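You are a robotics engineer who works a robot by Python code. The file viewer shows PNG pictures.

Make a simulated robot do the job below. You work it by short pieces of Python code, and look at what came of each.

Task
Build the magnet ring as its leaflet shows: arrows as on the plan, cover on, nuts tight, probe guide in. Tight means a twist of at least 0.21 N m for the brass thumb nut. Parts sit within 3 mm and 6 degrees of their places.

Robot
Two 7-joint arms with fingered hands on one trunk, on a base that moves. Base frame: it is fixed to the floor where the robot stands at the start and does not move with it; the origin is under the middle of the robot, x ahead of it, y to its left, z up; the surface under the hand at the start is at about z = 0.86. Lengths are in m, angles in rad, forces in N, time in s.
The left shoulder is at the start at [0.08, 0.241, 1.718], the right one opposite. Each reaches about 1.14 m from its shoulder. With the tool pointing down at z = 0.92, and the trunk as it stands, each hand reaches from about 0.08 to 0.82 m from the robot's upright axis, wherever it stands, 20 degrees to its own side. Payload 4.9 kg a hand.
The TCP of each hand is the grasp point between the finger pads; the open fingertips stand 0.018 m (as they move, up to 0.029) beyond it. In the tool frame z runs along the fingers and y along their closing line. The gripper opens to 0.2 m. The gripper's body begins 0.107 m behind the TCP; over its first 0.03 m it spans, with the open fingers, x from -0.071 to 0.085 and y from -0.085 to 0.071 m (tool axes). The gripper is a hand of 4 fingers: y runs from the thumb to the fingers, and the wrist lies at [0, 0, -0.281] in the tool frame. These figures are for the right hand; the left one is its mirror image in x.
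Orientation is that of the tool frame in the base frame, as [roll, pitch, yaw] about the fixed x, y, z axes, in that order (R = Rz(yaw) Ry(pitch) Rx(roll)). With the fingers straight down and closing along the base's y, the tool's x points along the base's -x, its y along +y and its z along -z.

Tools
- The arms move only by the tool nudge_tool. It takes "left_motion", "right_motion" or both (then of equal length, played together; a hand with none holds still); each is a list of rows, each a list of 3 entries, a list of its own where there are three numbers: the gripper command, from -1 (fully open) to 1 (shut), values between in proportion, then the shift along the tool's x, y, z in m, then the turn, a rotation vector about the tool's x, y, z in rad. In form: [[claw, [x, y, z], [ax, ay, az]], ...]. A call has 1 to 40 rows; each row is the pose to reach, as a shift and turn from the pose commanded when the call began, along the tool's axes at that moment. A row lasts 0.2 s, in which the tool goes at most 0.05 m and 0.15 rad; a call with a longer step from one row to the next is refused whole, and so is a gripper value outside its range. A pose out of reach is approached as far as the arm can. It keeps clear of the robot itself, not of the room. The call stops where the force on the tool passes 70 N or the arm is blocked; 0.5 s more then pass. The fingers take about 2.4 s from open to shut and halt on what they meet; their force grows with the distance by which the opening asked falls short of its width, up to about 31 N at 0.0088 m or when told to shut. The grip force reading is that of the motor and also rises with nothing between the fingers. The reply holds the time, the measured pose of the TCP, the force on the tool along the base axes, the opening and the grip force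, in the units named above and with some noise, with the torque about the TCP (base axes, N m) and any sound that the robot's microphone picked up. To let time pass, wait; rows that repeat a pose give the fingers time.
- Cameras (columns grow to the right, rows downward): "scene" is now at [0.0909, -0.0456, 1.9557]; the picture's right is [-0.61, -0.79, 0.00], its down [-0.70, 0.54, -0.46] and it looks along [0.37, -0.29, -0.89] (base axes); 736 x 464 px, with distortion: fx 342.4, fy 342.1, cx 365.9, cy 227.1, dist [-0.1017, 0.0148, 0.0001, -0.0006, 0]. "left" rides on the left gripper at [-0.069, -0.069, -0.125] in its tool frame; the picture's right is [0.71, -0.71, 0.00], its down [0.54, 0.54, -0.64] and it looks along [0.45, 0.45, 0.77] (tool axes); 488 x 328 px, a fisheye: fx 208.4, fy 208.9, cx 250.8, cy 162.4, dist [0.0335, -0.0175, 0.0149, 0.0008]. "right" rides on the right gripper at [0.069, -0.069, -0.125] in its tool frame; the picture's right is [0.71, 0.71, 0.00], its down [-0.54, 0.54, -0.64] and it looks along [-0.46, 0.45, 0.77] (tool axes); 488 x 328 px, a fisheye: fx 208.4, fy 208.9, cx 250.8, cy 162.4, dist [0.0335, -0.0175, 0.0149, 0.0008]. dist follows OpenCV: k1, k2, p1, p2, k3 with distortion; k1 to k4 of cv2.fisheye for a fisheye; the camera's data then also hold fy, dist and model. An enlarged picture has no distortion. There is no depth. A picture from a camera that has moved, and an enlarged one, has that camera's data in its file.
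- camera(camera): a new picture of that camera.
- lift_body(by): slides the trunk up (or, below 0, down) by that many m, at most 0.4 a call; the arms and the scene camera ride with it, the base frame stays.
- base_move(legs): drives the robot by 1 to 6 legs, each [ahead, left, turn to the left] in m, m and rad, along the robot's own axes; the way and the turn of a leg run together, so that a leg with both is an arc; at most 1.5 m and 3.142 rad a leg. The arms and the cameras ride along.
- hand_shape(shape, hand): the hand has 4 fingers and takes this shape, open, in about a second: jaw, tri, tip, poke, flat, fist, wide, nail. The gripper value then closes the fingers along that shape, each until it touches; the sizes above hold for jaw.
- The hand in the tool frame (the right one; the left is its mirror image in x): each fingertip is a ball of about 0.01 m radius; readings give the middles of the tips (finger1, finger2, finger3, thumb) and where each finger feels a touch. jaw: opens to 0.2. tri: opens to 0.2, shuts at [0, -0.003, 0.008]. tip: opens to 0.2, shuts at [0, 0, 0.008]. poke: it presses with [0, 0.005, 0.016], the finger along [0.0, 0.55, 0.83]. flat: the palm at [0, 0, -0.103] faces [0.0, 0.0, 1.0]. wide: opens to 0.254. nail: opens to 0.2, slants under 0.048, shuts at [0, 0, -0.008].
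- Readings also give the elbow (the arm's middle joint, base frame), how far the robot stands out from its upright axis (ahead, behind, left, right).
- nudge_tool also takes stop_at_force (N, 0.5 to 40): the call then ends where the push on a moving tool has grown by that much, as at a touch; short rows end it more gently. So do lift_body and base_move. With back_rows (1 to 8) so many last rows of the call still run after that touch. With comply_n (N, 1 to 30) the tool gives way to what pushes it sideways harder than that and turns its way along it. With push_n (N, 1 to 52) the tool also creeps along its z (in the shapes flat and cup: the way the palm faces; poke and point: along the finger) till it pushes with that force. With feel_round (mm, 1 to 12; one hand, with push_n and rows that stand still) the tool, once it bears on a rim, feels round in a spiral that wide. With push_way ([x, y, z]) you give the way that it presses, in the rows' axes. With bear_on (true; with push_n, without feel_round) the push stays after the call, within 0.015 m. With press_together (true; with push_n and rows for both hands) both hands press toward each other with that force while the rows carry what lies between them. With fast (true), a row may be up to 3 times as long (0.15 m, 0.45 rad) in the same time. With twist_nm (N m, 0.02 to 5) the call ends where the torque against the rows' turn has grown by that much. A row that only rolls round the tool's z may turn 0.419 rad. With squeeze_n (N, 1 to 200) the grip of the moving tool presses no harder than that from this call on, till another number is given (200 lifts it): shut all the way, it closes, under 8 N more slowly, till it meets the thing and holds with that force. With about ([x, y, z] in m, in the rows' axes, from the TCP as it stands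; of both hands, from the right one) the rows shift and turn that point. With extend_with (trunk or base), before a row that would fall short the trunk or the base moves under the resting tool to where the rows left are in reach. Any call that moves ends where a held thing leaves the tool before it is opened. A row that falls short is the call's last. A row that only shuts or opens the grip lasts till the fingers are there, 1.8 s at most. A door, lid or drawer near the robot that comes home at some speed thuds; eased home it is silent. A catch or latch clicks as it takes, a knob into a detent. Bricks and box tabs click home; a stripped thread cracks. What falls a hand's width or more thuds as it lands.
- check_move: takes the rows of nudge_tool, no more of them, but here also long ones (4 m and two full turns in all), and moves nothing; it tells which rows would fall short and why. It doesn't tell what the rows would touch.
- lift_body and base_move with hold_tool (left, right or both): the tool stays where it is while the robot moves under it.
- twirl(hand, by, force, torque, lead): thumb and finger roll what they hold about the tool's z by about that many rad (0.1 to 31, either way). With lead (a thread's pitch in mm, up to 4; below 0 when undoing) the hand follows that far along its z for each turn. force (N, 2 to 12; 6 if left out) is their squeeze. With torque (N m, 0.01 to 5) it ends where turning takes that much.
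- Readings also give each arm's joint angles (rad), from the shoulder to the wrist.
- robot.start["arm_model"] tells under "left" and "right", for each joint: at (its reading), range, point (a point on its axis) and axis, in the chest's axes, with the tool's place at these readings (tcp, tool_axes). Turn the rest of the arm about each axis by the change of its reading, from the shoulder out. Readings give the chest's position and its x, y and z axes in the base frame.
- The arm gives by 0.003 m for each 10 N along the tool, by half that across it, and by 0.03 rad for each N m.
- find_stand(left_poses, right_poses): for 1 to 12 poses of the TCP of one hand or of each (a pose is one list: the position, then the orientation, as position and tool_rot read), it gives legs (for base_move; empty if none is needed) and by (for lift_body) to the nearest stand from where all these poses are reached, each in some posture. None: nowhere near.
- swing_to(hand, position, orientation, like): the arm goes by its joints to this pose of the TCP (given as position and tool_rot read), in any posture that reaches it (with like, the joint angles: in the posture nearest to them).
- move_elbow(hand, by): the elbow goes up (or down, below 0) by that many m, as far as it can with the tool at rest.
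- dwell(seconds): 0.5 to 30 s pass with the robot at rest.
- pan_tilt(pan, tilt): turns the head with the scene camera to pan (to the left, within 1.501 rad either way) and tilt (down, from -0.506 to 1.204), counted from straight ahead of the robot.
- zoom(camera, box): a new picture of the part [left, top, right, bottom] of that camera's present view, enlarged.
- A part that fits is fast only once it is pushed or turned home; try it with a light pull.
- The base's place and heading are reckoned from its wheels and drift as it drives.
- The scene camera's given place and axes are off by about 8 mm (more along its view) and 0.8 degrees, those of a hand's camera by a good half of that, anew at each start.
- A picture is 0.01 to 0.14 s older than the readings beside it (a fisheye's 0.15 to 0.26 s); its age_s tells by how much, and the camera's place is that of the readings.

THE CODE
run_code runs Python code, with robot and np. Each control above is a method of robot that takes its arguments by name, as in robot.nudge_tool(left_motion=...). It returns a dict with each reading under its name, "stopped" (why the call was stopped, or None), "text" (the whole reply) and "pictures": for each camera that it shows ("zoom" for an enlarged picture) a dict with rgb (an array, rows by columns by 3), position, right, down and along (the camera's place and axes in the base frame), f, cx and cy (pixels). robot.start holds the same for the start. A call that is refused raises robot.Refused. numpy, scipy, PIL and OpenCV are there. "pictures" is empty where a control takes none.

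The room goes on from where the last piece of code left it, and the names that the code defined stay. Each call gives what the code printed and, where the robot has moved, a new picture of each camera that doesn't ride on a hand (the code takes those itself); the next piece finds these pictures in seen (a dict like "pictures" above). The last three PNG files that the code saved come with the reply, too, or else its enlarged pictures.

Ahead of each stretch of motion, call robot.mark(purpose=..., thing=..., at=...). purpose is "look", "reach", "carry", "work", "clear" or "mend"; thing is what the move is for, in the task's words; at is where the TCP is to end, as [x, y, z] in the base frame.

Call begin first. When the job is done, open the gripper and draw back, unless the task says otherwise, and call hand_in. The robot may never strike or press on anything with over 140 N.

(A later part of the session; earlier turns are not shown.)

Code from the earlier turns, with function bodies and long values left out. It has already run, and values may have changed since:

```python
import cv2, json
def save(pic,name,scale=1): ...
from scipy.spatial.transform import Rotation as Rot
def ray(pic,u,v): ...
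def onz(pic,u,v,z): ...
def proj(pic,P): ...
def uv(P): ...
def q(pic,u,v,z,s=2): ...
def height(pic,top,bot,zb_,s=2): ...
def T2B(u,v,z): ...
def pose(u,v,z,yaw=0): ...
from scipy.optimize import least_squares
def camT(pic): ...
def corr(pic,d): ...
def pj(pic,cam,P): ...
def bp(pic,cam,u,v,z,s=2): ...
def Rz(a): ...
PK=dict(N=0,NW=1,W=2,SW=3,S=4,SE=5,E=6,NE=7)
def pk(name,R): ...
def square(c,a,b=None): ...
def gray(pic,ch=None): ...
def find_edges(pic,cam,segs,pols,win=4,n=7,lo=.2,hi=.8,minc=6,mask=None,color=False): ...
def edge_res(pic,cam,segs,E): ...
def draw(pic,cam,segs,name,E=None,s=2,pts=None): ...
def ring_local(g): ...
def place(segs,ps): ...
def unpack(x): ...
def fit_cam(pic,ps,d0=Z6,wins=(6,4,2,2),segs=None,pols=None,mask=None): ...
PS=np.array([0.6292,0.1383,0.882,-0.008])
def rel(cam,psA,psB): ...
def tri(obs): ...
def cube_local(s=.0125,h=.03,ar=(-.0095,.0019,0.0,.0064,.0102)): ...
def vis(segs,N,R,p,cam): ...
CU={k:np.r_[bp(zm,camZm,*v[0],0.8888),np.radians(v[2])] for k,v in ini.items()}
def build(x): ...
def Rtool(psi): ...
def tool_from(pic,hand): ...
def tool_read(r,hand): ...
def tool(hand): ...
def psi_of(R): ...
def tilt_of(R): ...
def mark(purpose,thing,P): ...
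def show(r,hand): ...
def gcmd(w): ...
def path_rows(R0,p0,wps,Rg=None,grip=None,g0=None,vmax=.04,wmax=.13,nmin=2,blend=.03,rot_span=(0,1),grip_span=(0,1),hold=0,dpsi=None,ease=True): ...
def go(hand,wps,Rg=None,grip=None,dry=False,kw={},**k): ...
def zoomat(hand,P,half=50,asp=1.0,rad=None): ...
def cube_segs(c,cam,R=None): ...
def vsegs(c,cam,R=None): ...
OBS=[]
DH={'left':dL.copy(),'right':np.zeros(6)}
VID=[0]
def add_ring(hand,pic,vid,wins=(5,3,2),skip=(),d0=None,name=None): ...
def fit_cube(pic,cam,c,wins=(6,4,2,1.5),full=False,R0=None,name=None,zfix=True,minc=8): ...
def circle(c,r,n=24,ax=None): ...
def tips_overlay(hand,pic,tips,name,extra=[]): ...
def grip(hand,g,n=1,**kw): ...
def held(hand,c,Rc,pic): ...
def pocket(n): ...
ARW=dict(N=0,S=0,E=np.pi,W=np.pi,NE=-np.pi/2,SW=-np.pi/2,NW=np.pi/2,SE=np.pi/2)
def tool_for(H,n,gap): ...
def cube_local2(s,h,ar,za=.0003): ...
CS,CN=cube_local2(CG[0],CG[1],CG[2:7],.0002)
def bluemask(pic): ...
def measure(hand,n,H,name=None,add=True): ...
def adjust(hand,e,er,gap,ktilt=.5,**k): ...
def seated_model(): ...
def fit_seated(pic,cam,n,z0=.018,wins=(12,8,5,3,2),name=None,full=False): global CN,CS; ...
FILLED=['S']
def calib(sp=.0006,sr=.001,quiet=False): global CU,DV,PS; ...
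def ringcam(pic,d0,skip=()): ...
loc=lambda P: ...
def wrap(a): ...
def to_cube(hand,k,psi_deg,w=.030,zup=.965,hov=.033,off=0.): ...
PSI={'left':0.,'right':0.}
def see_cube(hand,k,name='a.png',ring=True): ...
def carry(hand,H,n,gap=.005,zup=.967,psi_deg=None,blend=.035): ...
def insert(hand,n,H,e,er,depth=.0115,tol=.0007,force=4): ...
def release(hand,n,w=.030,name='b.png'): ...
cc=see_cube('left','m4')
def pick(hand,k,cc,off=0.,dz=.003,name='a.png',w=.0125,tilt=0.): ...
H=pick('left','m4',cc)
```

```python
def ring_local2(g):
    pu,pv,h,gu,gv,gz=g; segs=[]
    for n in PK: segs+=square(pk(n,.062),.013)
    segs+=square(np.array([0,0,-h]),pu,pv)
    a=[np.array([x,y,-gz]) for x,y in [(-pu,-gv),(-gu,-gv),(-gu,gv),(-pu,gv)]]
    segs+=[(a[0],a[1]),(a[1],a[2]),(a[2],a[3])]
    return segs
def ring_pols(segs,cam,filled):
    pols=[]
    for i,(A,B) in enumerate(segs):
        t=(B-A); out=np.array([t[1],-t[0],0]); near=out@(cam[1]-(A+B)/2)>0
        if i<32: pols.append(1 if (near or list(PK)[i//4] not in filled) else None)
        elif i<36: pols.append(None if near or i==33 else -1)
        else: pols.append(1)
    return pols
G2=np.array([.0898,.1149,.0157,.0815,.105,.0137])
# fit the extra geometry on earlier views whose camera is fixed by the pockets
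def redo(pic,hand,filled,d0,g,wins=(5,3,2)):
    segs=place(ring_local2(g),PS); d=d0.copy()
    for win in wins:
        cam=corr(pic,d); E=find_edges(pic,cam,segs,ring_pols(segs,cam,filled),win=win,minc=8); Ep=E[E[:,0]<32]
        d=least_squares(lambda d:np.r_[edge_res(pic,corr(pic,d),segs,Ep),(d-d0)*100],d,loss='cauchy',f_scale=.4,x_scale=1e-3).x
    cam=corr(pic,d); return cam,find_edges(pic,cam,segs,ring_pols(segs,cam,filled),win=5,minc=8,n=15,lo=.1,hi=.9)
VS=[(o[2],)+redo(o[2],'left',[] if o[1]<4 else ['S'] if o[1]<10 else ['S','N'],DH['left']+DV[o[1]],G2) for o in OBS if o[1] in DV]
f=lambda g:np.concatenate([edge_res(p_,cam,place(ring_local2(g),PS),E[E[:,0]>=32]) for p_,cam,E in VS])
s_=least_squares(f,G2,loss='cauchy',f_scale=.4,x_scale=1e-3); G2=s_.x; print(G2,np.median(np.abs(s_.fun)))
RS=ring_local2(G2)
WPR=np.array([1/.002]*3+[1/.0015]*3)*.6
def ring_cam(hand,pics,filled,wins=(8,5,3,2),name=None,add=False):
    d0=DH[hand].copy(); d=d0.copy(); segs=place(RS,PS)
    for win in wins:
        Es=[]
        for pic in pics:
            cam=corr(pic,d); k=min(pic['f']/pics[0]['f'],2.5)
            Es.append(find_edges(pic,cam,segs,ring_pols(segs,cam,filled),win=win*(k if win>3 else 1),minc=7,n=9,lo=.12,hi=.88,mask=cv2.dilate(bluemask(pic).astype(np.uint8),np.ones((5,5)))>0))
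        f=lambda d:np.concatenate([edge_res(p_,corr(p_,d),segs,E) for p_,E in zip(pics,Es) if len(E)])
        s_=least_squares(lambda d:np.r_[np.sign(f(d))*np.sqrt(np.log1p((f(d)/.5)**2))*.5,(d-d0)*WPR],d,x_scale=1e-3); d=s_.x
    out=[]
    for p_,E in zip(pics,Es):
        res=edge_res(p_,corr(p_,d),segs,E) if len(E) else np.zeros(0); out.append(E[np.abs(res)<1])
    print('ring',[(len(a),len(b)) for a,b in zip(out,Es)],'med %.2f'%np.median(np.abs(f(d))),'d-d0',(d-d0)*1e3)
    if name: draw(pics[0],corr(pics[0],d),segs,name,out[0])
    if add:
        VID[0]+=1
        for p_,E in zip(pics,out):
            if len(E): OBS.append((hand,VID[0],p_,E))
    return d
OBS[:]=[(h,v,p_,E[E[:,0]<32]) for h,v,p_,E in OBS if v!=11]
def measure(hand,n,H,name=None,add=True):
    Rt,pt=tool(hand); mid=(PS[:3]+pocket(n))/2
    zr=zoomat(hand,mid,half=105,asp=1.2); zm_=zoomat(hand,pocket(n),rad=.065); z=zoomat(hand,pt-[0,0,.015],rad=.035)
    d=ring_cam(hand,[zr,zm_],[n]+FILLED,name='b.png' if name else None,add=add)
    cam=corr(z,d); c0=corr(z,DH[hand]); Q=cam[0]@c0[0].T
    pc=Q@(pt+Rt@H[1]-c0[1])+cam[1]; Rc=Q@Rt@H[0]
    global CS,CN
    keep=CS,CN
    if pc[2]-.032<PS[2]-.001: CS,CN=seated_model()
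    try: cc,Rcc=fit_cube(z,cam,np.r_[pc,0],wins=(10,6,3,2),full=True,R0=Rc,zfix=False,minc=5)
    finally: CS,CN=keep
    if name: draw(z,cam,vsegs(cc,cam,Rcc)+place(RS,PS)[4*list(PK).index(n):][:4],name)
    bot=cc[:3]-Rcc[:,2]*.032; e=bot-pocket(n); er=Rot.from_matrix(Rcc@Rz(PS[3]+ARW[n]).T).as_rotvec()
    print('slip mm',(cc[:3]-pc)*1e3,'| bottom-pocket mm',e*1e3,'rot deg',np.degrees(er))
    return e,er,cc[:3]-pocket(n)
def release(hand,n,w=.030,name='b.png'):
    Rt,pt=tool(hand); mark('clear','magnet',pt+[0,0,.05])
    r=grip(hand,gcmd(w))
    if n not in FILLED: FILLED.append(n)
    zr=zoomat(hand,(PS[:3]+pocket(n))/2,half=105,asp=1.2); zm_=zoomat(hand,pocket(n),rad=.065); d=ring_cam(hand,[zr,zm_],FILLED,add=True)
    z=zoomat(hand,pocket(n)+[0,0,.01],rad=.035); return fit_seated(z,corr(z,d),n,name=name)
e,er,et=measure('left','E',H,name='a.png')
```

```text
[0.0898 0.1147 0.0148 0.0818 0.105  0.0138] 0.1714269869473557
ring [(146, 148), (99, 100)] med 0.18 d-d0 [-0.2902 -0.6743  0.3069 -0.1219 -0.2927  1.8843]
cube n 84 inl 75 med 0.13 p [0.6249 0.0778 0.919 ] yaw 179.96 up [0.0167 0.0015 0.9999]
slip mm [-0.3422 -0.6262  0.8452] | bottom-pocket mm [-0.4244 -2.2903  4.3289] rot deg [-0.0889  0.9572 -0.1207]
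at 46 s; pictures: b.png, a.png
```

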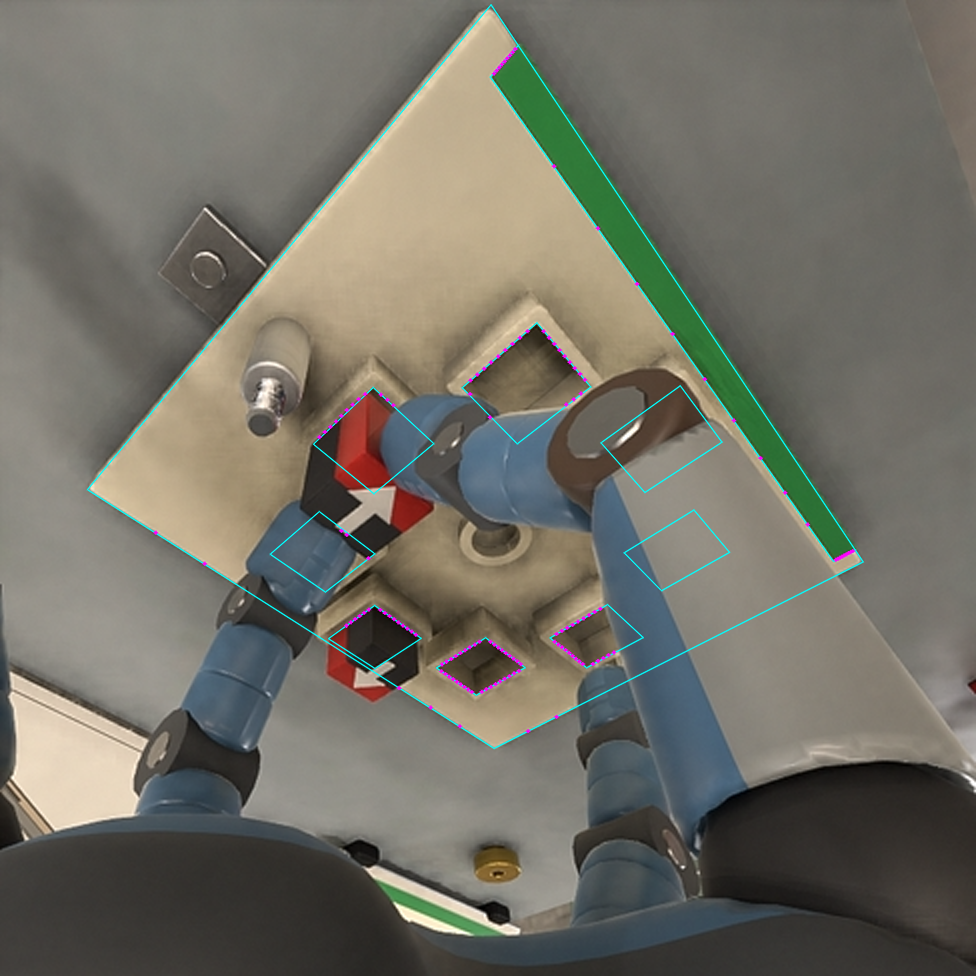

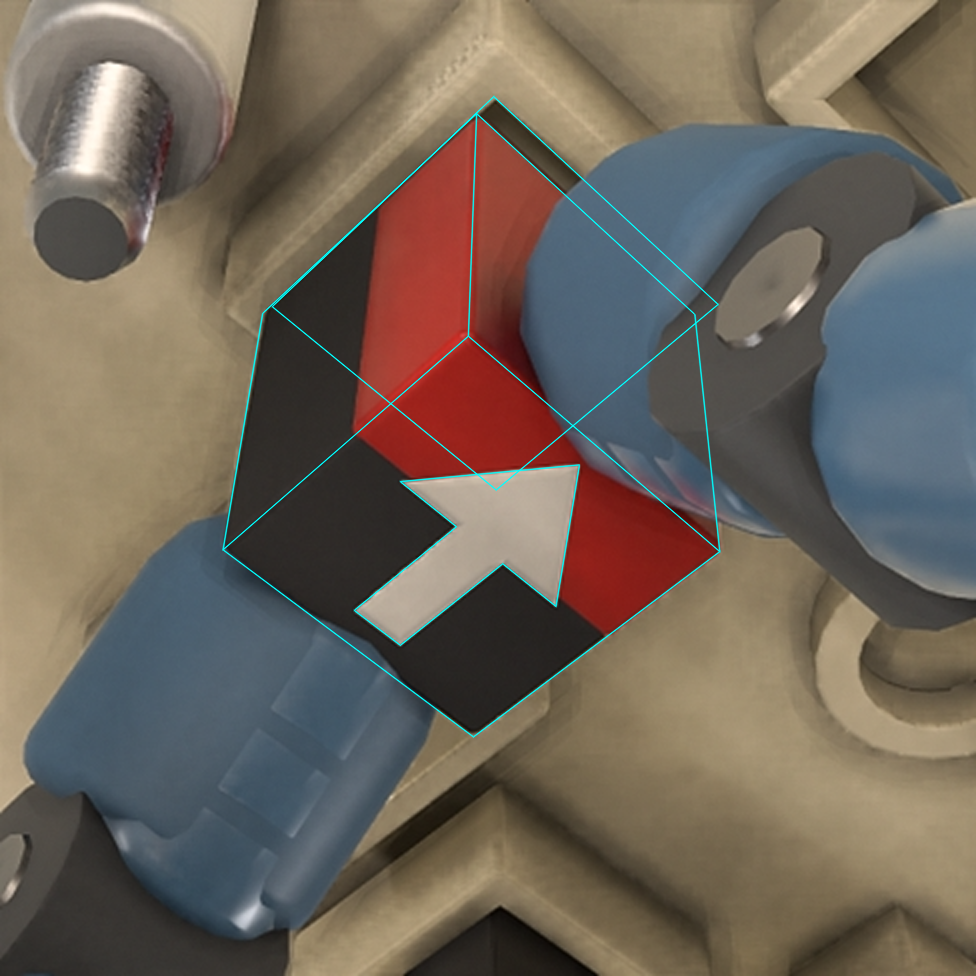

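```python
out=insert('left','E',H,e,er,depth=.0125)
if out is not None and out[0][2]<-.007: cc=release('left','E')
```

```text
t 46.3 stopped: None | p [0.6262 0.0797 0.9197] psi -90.05 F [ 0.6399 -0.0216 -1.3   ] M [ 0.006 -0.008 -0.01 ] w 0.0205 gf 29.6
    left_fingertips: [[-0.1238, 0.0006, 0.004], [0.0002, 0.0204, 0.0074], [0.1164, -0.0004, 0.0058], [-0.0004, -0.0172, 0.0068]]
    left_touch: [-, [-0.0005, 0.0125, 0.0083], -, [0.0005, -0.0121, 0.0071]]
    left_joint angles: [-0.518, 0.003, 0.047, 1.497, -0.002, -1.494, 0.473]
    left joints allow a turn about the tool's z of: [3.316, -2.443]
    cam-tcp [0.6242 0.0814 0.9188] psi -90.10 tilt [-0.0001 -0.0058  0.    ] rows 2
ring [(140, 143), (95, 97)] med 0.18 d-d0 [-2.1829 -1.2288 -1.5355  0.904   0.4877  0.6569]
cube n 85 inl 75 med 0.13 p [0.6252 0.0791 0.9162] yaw 179.87 up [ 0.007  -0.0051  1.    ]
slip mm [-0.3776 -0.6396  0.9125] | bottom-pocket mm [ 0.1344 -0.788   1.4683] rot deg [ 0.2939  0.4024 -0.206 ]
t 46.8 stopped: None | p [0.6252 0.0822 0.9192] psi -90.10 F [ 0.0394 -0.2201 -0.6   ] M [0.036  0.0019 0.01  ] w 0.0205 gf 28.9
    left_fingertips: [[-0.1238, 0.0006, 0.004], [0.0002, 0.0204, 0.0074], [0.1164, -0.0004, 0.0058], [-0.0004, -0.0172, 0.0068]]
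    left_touch: [-, [-0.0001, 0.0137, 0.0074], -, [-0.0001, -0.0116, 0.0074]]
    left_joint angles: [-0.518, -0.002, 0.047, 1.503, -0.005, -1.489, 0.475]
    left joints allow a turn about the tool's z of: [3.316, -2.443]
    cam-tcp [0.6239 0.0824 0.9189] psi -90.11 tilt [-0.0003 -0.0128  0.    ] rows 2
ring [(144, 149), (92, 97)] med 0.15 d-d0 [-2.8665 -1.0102 -0.6996  1.0781  1.8173  1.2304]
cube n 84 inl 79 med 0.15 p [0.6257 0.0804 0.9157] yaw 179.86 up [ 0.0014 -0.0036  1.    ]
slip mm [-0.3438 -0.5994  0.8375] | bottom-pocket mm [0.8786 0.4211 0.9748] rot deg [ 0.2041  0.0825 -0.2213]
t 47.7 stopped: None | p [0.6235 0.0794 0.9202] psi -89.70 F [-0.0789  0.4402 -1.3   ] M [-0.0039  0.022   0.    ] w 0.0209 gf 30.3
    left_fingertips: [[-0.1238, 0.0006, 0.004], [0.0005, 0.0185, 0.0082], [0.1148, 0.0002, 0.0062], [-0.0004, -0.0172, 0.0068]]
    left_touch: [-, [0.0001, 0.0135, 0.0081], -, [-0.0006, -0.0118, 0.007]]
    left_joint angles: [-0.518, -0.003, 0.047, 1.506, 0.0, -1.489, 0.482]
    left joints allow a turn about the tool's z of: [3.491, -2.443]
    cam-tcp [0.6229 0.082  0.9187] psi -89.69 tilt [-0.0025 -0.011   0.    ] rows 2
ring [(137, 140), (89, 93)] med 0.14 d-d0 [-1.6652 -0.8661 -0.7963  1.0255  0.0484 -1.7715]
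cube n 83 inl 79 med 0.12 p [0.6239 0.0806 0.9158] yaw -179.23 up [-0.0061 -0.0014  1.    ]
slip mm [-0.6268 -0.5399  1.0078] | bottom-pocket mm [-0.7149  0.6206  1.1269] rot deg [ 0.0795 -0.3486  0.6908]
t 49.1 stopped: None | p [0.6252 0.0806 0.9055] psi -90.27 F [ 0.3181 -0.7608 -0.6   ] M [ 0.0039 -0.022   0.    ] w 0.0207 gf 30.0
    left_fingertips: [[-0.1238, 0.0006, 0.004], [0.0006, 0.0189, 0.0088], [0.1148, 0.0002, 0.0062], [-0.0004, -0.0172, 0.0068]]
    left_touch: [-, [-0.0006, 0.0128, 0.0079], -, [-0.0002, -0.0117, 0.0067]]
    left_joint angles: [-0.517, 0.005, 0.045, 1.464, -0.002, -1.457, 0.473]
    left joints allow a turn about the tool's z of: [3.316, -2.443]
    cam-tcp [0.6237 0.0801 0.9081] psi -90.26 tilt [-0.0031 -0.0111  0.    ] rows 6
ring [(125, 125), (94, 94)] med 0.14 d-d0 [-0.969  -0.583   0.098  -0.2971  1.1567  0.7029]
cube n 79 inl 73 med 0.15 p [0.6248 0.0801 0.9048] yaw -179.77 up [-0.0094 -0.0017  1.    ]
slip mm [-0.6414 -0.4309  0.9891] | bottom-pocket mm [ 0.2325  0.1197 -9.9009] rot deg [ 0.0959 -0.5398  0.1481]
t 50.4 stopped: None | p [0.625  0.0807 0.9055] psi -90.27 F [0.4211 0.4389 0.1   ] M [-0.014  0.002  0.01 ] w 0.0299 gf 0.0
    left_fingertips: [[-0.1318, -0.0003, -0.0025], [0.0003, 0.0251, 0.0082], [0.1335, -0.0003, -0.004], [0.0005, -0.0239, 0.0077]]
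    left_joint angles: [-0.517, 0.005, 0.045, 1.464, -0.002, -1.457, 0.473]
    left joints allow a turn about the tool's z of: [3.316, -2.443]
ring [(125, 127), (95, 96)] med 0.14 d-d0 [-0.9595 -1.9324  1.8826  0.2988  1.5046  0.9799]
cube n 77 inl 70 med 0.14 p [0.6244 0.0801 0.9006] yaw -179.90 up [-0.  0.  1.]
  seated E top-pocket mm [-0.4658  0.0492 17.8659] yaw err 0.02
at 50 s; pictures: scene, a.png, b.png
```

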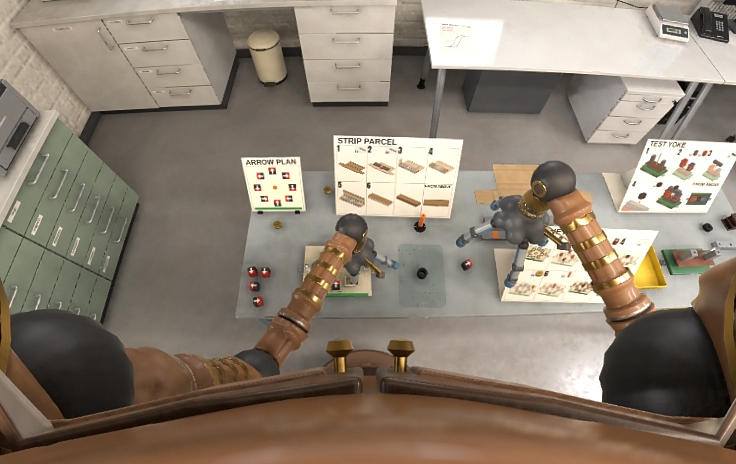

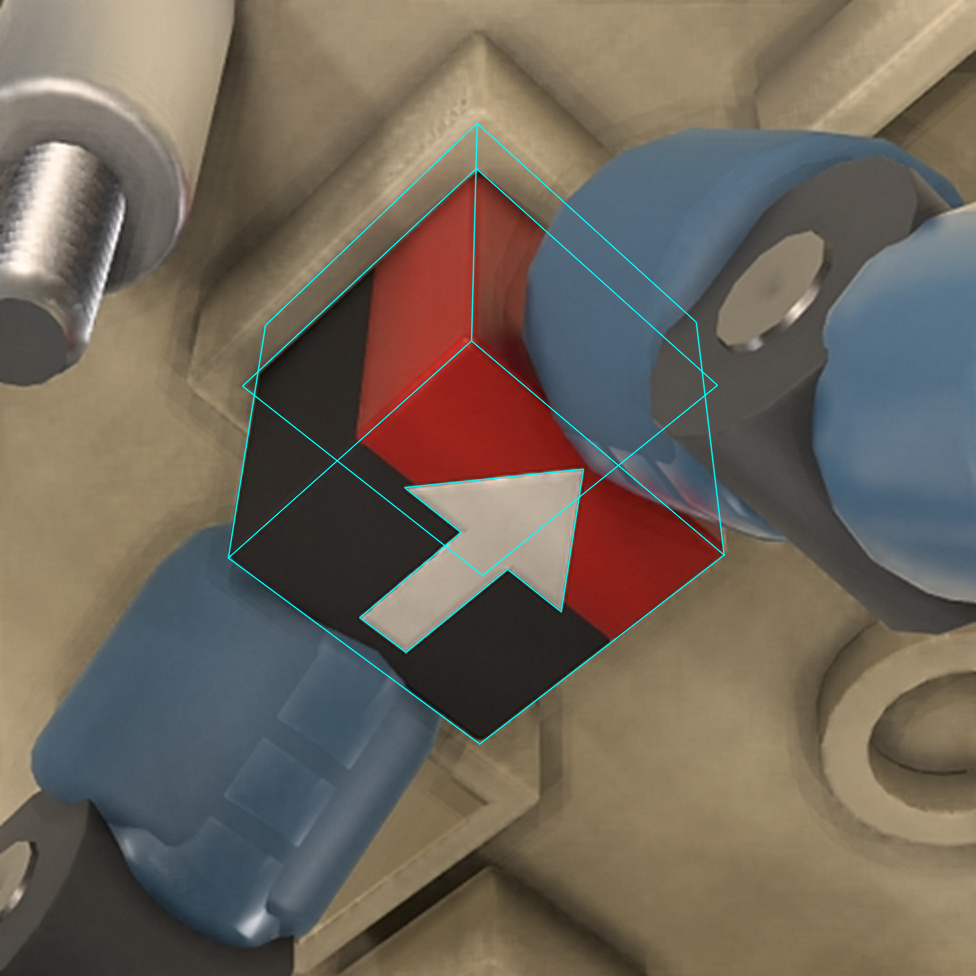

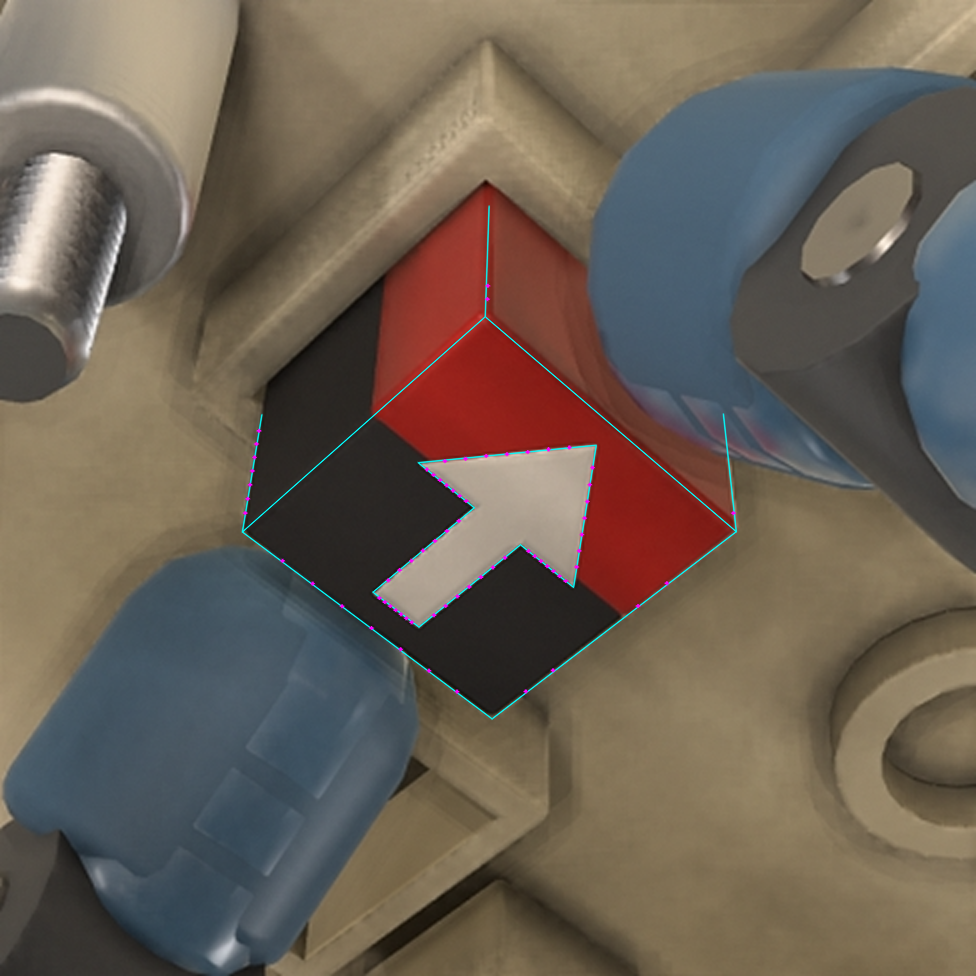

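```python
def Ry(t): return Rot.from_rotvec([0,t,0]).as_matrix()
def to_cube(hand,k,psi_deg,w=.030,zup=.965,hov=.033,off=0.,tilt=0.,via=None):
    c=CU[k]; psi=np.radians(psi_deg); psi=psi+((c[3]-psi+np.pi/4)%(np.pi/2)-np.pi/4)
    Rt,pt=tool(hand); R0=Rtool(psi); Rg=R0@Ry(tilt); xy=c[:2]+off*R0[:2,0]-Rg[:2,2]*.008
    p0=psi_of(Rt); p0=p0+2*np.pi*np.round((PSI[hand]-p0)/(2*np.pi))
    mark('reach','magnet',np.r_[xy,c[2]+.002])
    r=go(hand,[np.r_[pt[:2],zup],np.r_[xy,zup],np.r_[xy,c[2]+hov]],Rg,gcmd(w),blend=.04,vmax=.04,wmax=.145,rot_span=(.16,.95),grip_span=(.3,.6),dpsi=psi-p0,hold=1)
    PSI[hand]=psi; return r
def insert(hand,n,H,e,er,depth=.0115,tol=.0011,force=4):
    if np.abs(e[:2]).max()>tol or abs(er[2])>.02:
        pg,Rg=adjust(hand,e,er,.0025,ktilt=1. if np.abs(er[:2]).max()>.025 else 0.)
        go(hand,[pg],Rg,nmin=1,hold=2); e,er,et=measure(hand,n,H,name='a.png',add=False)
    if np.abs(e[:2]).max()>.0015: print('not aligned'); return e,er,et
    Rt,pt=tool(hand)
    p1=pt+np.array([-.8*e[0],-.8*e[1],-max(e[2]-.002,.0002)]); p2=np.r_[p1[:2],pt[2]-e[2]-depth]
    r=go(hand,[p1,p2],Rz(-er[2])@Rt,vmax=.004,blend=.0003,rot_span=(0,.3),kw=dict(stop_at_force=force))
    return measure(hand,n,H,name='a.png',add=False)
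calib(quiet=True)
TW=np.radians(-9)
r=to_cube('left','m7',11,w=.032,tilt=TW,zup=.968)
cc=see_cube('left','m7')
```

```text
left [ 1.8938  3.4766  1.0581 -4.2705 -5.2494  1.6944] sd [0.3609 0.5344 0.5862 0.6129 1.6882 2.0199]
PS [0.6248 0.1423 0.8827 0.0006] sd [0.2983 0.3092 0.6817 2.5728]
t 54.8 stopped: None | p [0.5126 0.3973 0.9216] psi 11.02 F [ 0.7404  0.1781 -0.4   ] M [ 0.014 -0.002  0.01 ] w 0.0305 gf 0.0
    left_fingertips: [[-0.1454, 0.0001, -0.0133], [-0.0004, 0.0261, 0.0077], [0.1443, -0.0001, -0.0113], [0.0001, -0.0244, 0.0081]]
    left_joint angles: [-0.091, -0.426, 0.284, 1.848, 0.12, -1.285, 1.581]
    left joints allow a turn about the tool's z of: [6.109, -1.222]
    cam-tcp [0.5116 0.3995 0.9227] psi 11.08 tilt [ 0.0263 -0.1492 -0.0002] rows 21
cube n 78 inl 70 med 0.11 p [0.5112 0.3987 0.8909] yaw -79.23 up [0. 0. 1.]
moved mm [-0.7413  0.8835 -0.0001 -4.0306]
at 55 s; pictures: scene, a.png
```

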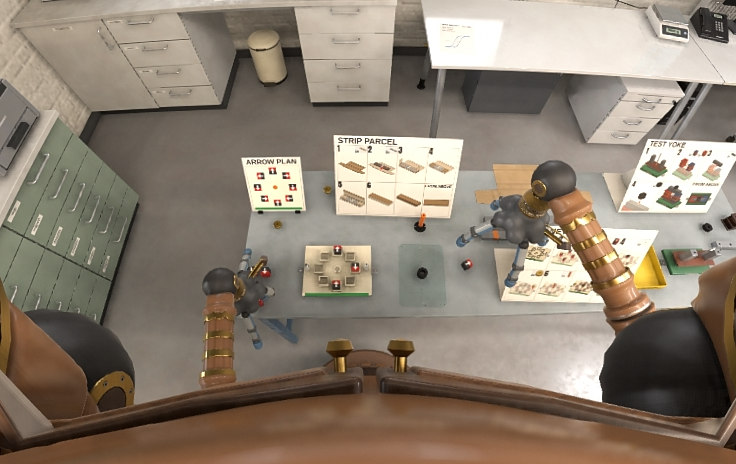

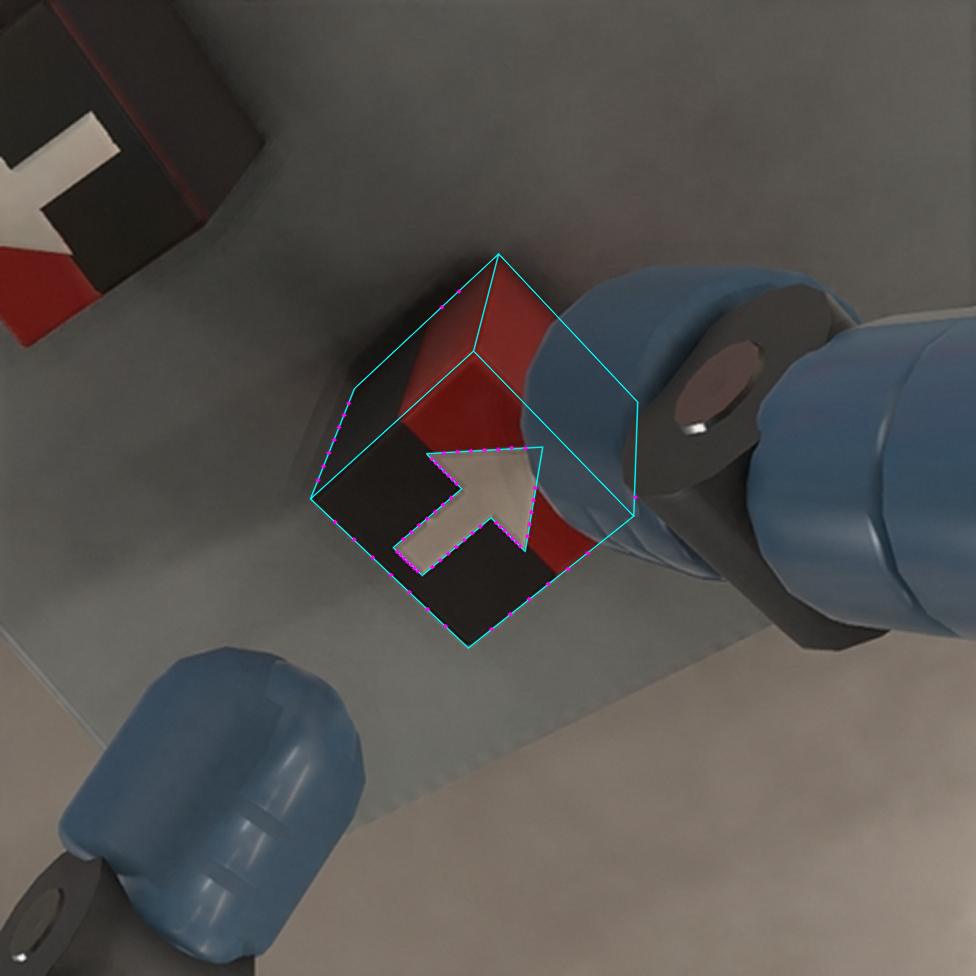

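```python
H=pick('left','m7',cc,dz=.0022,tilt=TW,name='c.png')
if H is not None:
    r=carry('left',H,'W',gap=.004,psi_deg=-90)
    e,er,et=measure('left','W',H,name='a.png')
```

```text
t 56.4 stopped: None | p [0.5109 0.3958 0.8914] psi 10.51 F [-0.6806 -0.2583 -0.4   ] M [-0.03   -0.0099  0.    ] w 0.0305 gf 0.0
    left_fingertips: [[-0.1454, 0.0001, -0.0133], [-0.0004, 0.0261, 0.0077], [0.1443, -0.0001, -0.0113], [0.0001, -0.0244, 0.0081]]
    left_joint angles: [-0.089, -0.417, 0.274, 1.768, 0.117, -1.206, 1.571]
    left joints allow a turn about the tool's z of: [6.109, -1.222]
    cam-tcp [0.5105 0.396  0.892 ] psi 10.50 tilt [ 0.0248 -0.158  -0.0004] rows 4
t 57.5 stopped: None | p [0.511  0.3959 0.8914] psi 10.51 F [-0.1387  0.5203  0.1   ] M [-0.006  0.008 -0.02 ] w 0.0202 gf 27.9
    left_fingertips: [[-0.1364, 0.0007, -0.0059], [-0.0002, 0.0189, 0.0076], [0.1351, 0.0, -0.0043], [0.0, -0.0182, 0.0076]]
    left_touch: [-, [-0.0006, 0.0127, 0.0081], -, [-0.0004, -0.012, 0.0064]]
    left_joint angles: [-0.089, -0.417, 0.274, 1.77, 0.117, -1.204, 1.571]
    left joints allow a turn about the tool's z of: [6.109, -1.222]
cube n 81 inl 69 med 0.17 p [0.5119 0.3961 0.8919] yaw -78.39 up [ 0. -0.  1.]
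in hand mm [-1.3048 -0.2643  0.3457]
t 62.5 stopped: None | p [0.6273 0.205  0.918 ] psi -90.79 F [ 0.7608  0.3181 -0.5   ] M [-0.048   0.0141 -0.01  ] w 0.0206 gf 28.8
    left_fingertips: [[-0.1155, 0.0005, 0.0062], [-0.0002, 0.0189, 0.0076], [0.1155, -0.0004, 0.0061], [0.0, -0.0182, 0.0076]]
    left_touch: [-, [-0.0007, 0.0135, 0.0084], -, [0.0003, -0.0108, 0.0066]]
    left_joint angles: [-0.534, -0.103, 0.394, 1.588, 0.195, -1.478, 0.115]
    left joints allow a turn about the tool's z of: [3.142, -2.793]
    cam-tcp [0.6245 0.2067 0.918 ] psi -90.71 tilt [-0.1539  0.007  -0.0004] rows 24
ring [(212, 215), (88, 89)] med 0.16 d-d0 [-1.1845 -0.0845 -0.1829  0.5756 -0.9587  0.5734]
cube n 85 inl 78 med 0.12 p [0.6257 0.2043 0.9178] yaw 179.69 up [ 0.0079 -0.0078  0.9999]
slip mm [ 0.7295  0.0862 -0.2627] | bottom-pocket mm [0.6711 0.3047 3.1292] rot deg [ 0.4473  0.4529 -0.3452]
at 62 s; pictures: scene, c.png, b.png, a.png
```

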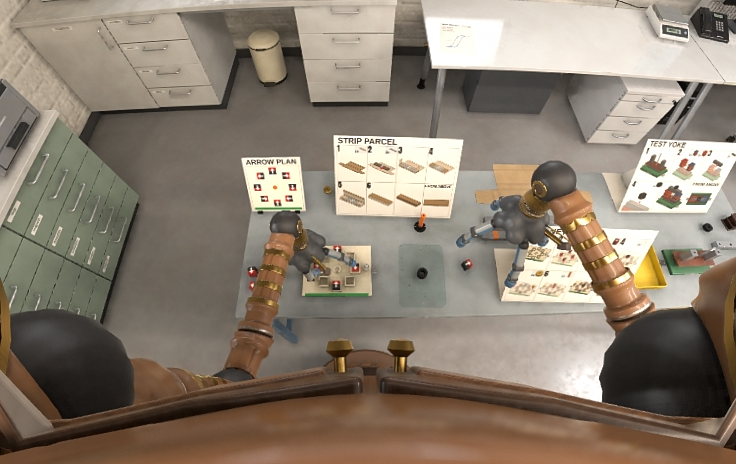

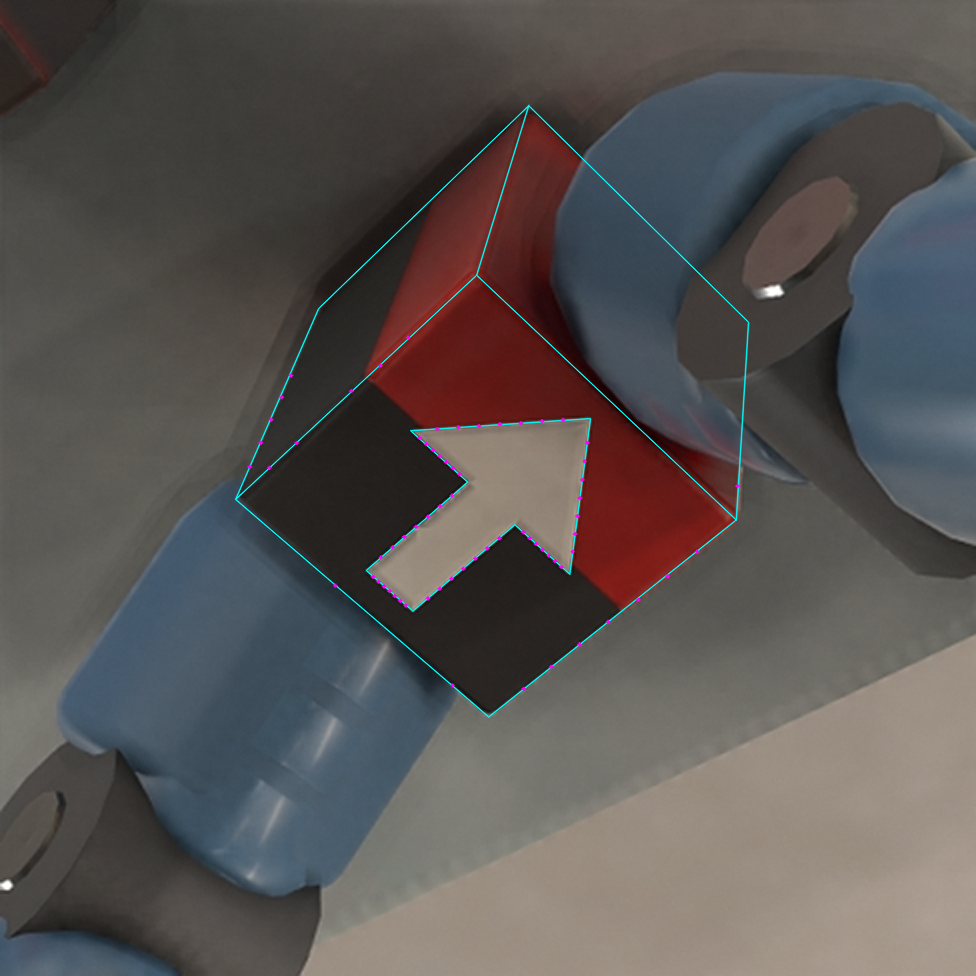

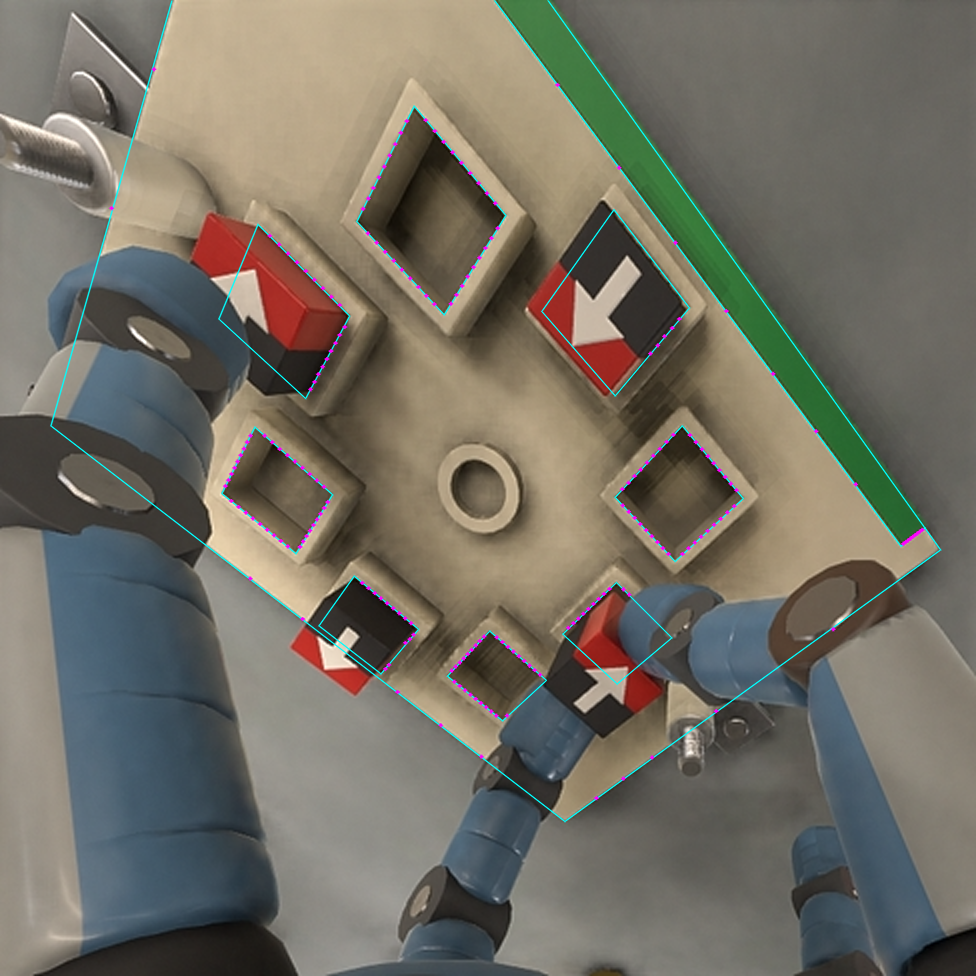

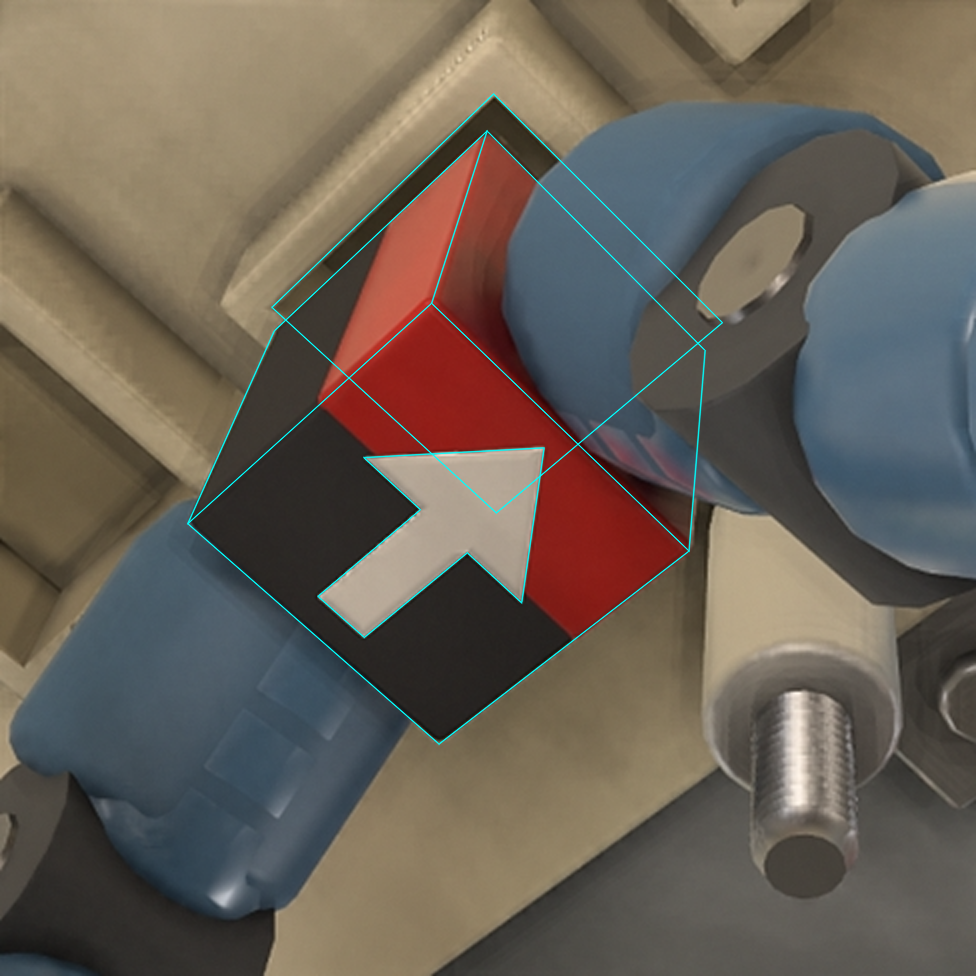

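```python
out=insert('left','W',H,e,er,depth=.0105)
if out[0][2]<-.006: cc=release('left','W')
```

```text
t 63.7 stopped: None | p [0.6268 0.2057 0.9045] psi -90.79 F [-1.061  -0.4173 -0.7   ] M [-0.01 -0.02 -0.04] w 0.0206 gf 29.0
    left_fingertips: [[-0.1155, 0.0005, 0.0062], [-0.0002, 0.0189, 0.0076], [0.1155, -0.0004, 0.0061], [0.0, -0.0182, 0.0076]]
    left_touch: [-, [0.0004, 0.0129, 0.0074], -, [-0.0003, -0.0119, 0.0074]]
    left_joint angles: [-0.531, -0.096, 0.394, 1.548, 0.194, -1.445, 0.106]
    left joints allow a turn about the tool's z of: [3.142, -2.793]
    cam-tcp [0.6253 0.2048 0.9033] psi -90.78 tilt [-0.1548  0.0072 -0.0004] rows 5
ring [(204, 207), (82, 84)] med 0.13 d-d0 [ 0.9795  1.9985 -2.8085  0.8676 -0.0058 -0.6445]
cube n 85 inl 67 med 0.21 p [0.6242 0.204  0.9076] yaw -179.22 up [ 0.0294 -0.0056  0.9996]
slip mm [ 0.0639 -0.3892  1.2198] | bottom-pocket mm [-1.5389 -0.0833 -7.065 ] rot deg [0.3314 1.6801 0.7422]
t 65.0 stopped: None | p [0.6269 0.2058 0.9045] psi -90.79 F [-0.4414 -0.5789  0.    ] M [ 0.02 -0.01  0.02] w 0.0298 gf 0.1
    left_fingertips: [[-0.1321, -0.0001, -0.0019], [0.001, 0.024, 0.008], [0.1319, -0.0001, -0.003], [-0.0005, -0.0239, 0.0082]]
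    left_joint angles: [-0.531, -0.096, 0.394, 1.55, 0.194, -1.443, 0.106]
    left joints allow a turn about the tool's z of: [3.142, -2.793]
ring [(207, 209), (83, 84)] med 0.14 d-d0 [ 0.9053  1.0689 -0.8811  1.251   0.277  -0.2745]
cube n 88 inl 69 med 0.31 p [0.6242 0.2041 0.9017] yaw -179.23 up [ 0. -0.  1.]
  seated W top-pocket mm [-0.5591 -0.1636 19.0158] yaw err 0.73
at 65 s; pictures: scene, a.png, b.png
```

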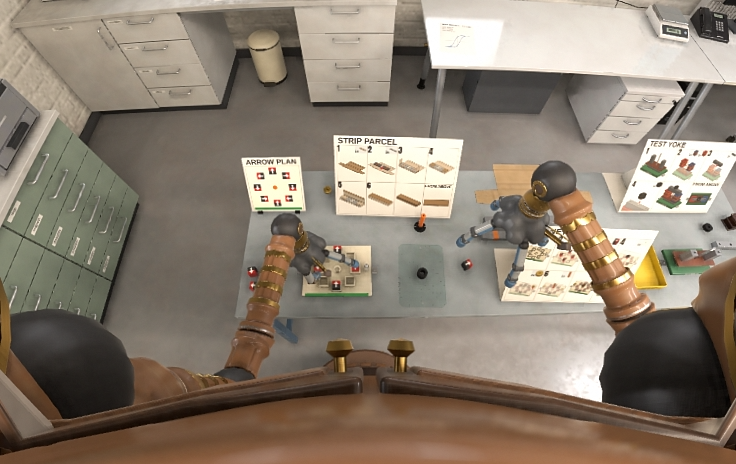

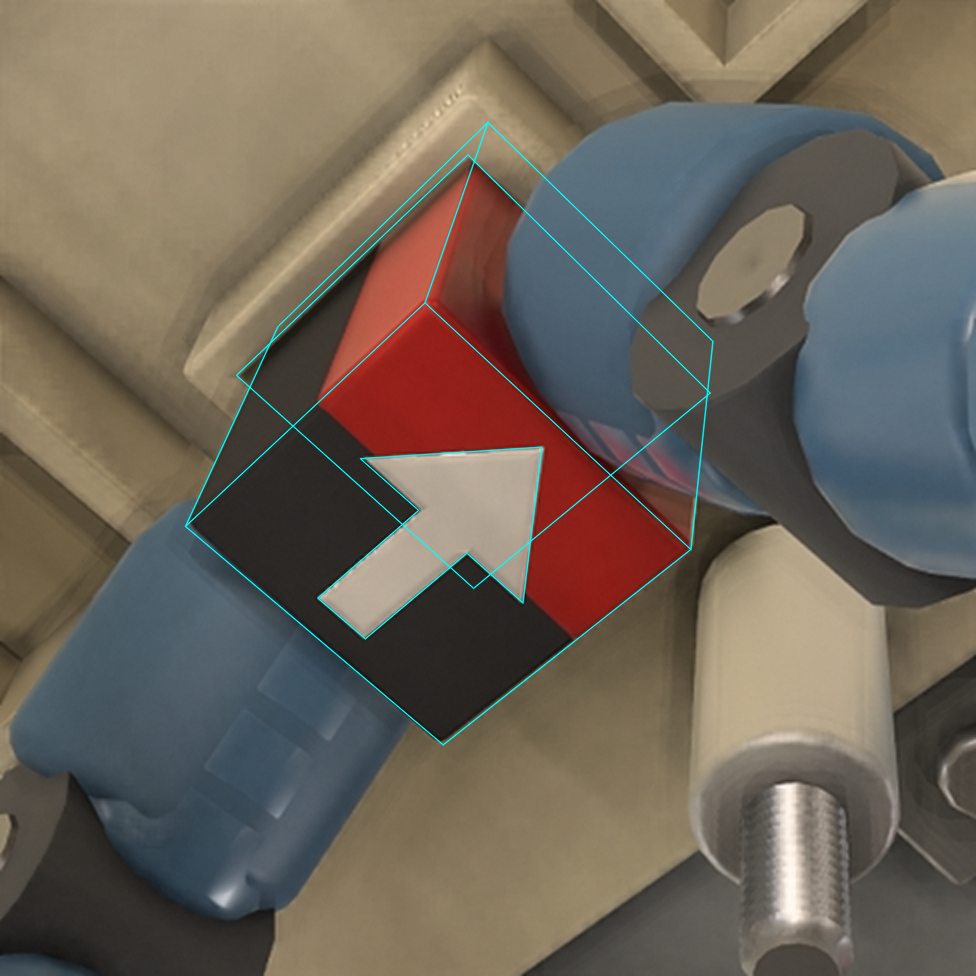

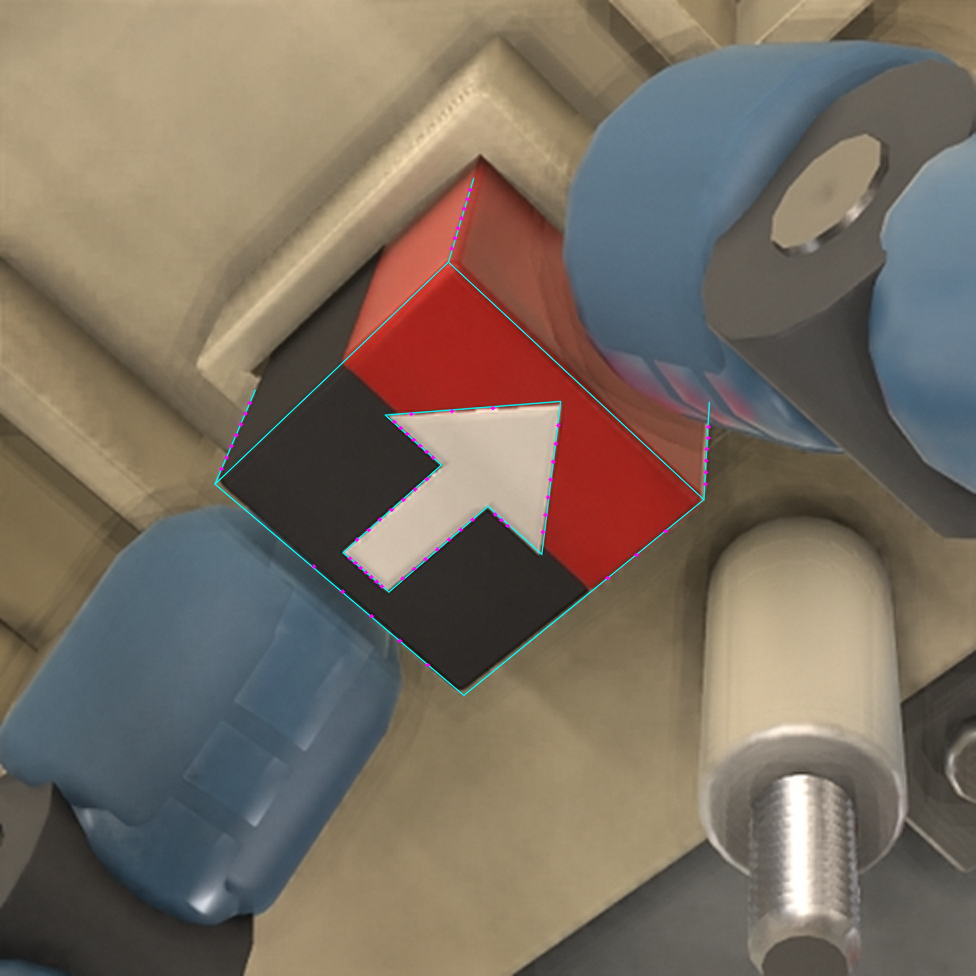

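```python
r=to_cube('left','m5',0,w=.031,off=.0055,zup=.972)
cc=see_cube('left','m5')
z=robot.zoom(camera='scene',box=[292,238,384,302])['pictures']['zoom']; save(z,'b.png',2)
```

```text
t 69.0 stopped: None | p [0.5576 0.4178 0.9251] psi 0.02 F [ 0.5    -0.0013 -0.7   ] M [-0.01 -0.02 -0.01] w 0.0308 gf 0.0
    left_fingertips: [[-0.1458, -0.0002, -0.0128], [0.0018, 0.0254, 0.0078], [0.1433, -0.0002, -0.0112], [0.0002, -0.0247, 0.0079]]
    left_joint angles: [-0.194, -0.23, 0.436, 1.714, 0.098, -1.501, 1.333]
    left joints allow a turn about the tool's z of: [5.411, -1.745]
    cam-tcp [0.5558 0.418  0.924 ] psi -0.12 tilt [-0.0001 -0.0001 -0.    ] rows 19
cube n 84 inl 63 med 0.42 p [0.5624 0.4154 0.8909] yaw 89.43 up [0. 0. 1.]
moved mm [-1.0552 -0.4795 -0.0002 -3.5091]
at 69 s; pictures: scene, a.png, b.png
```

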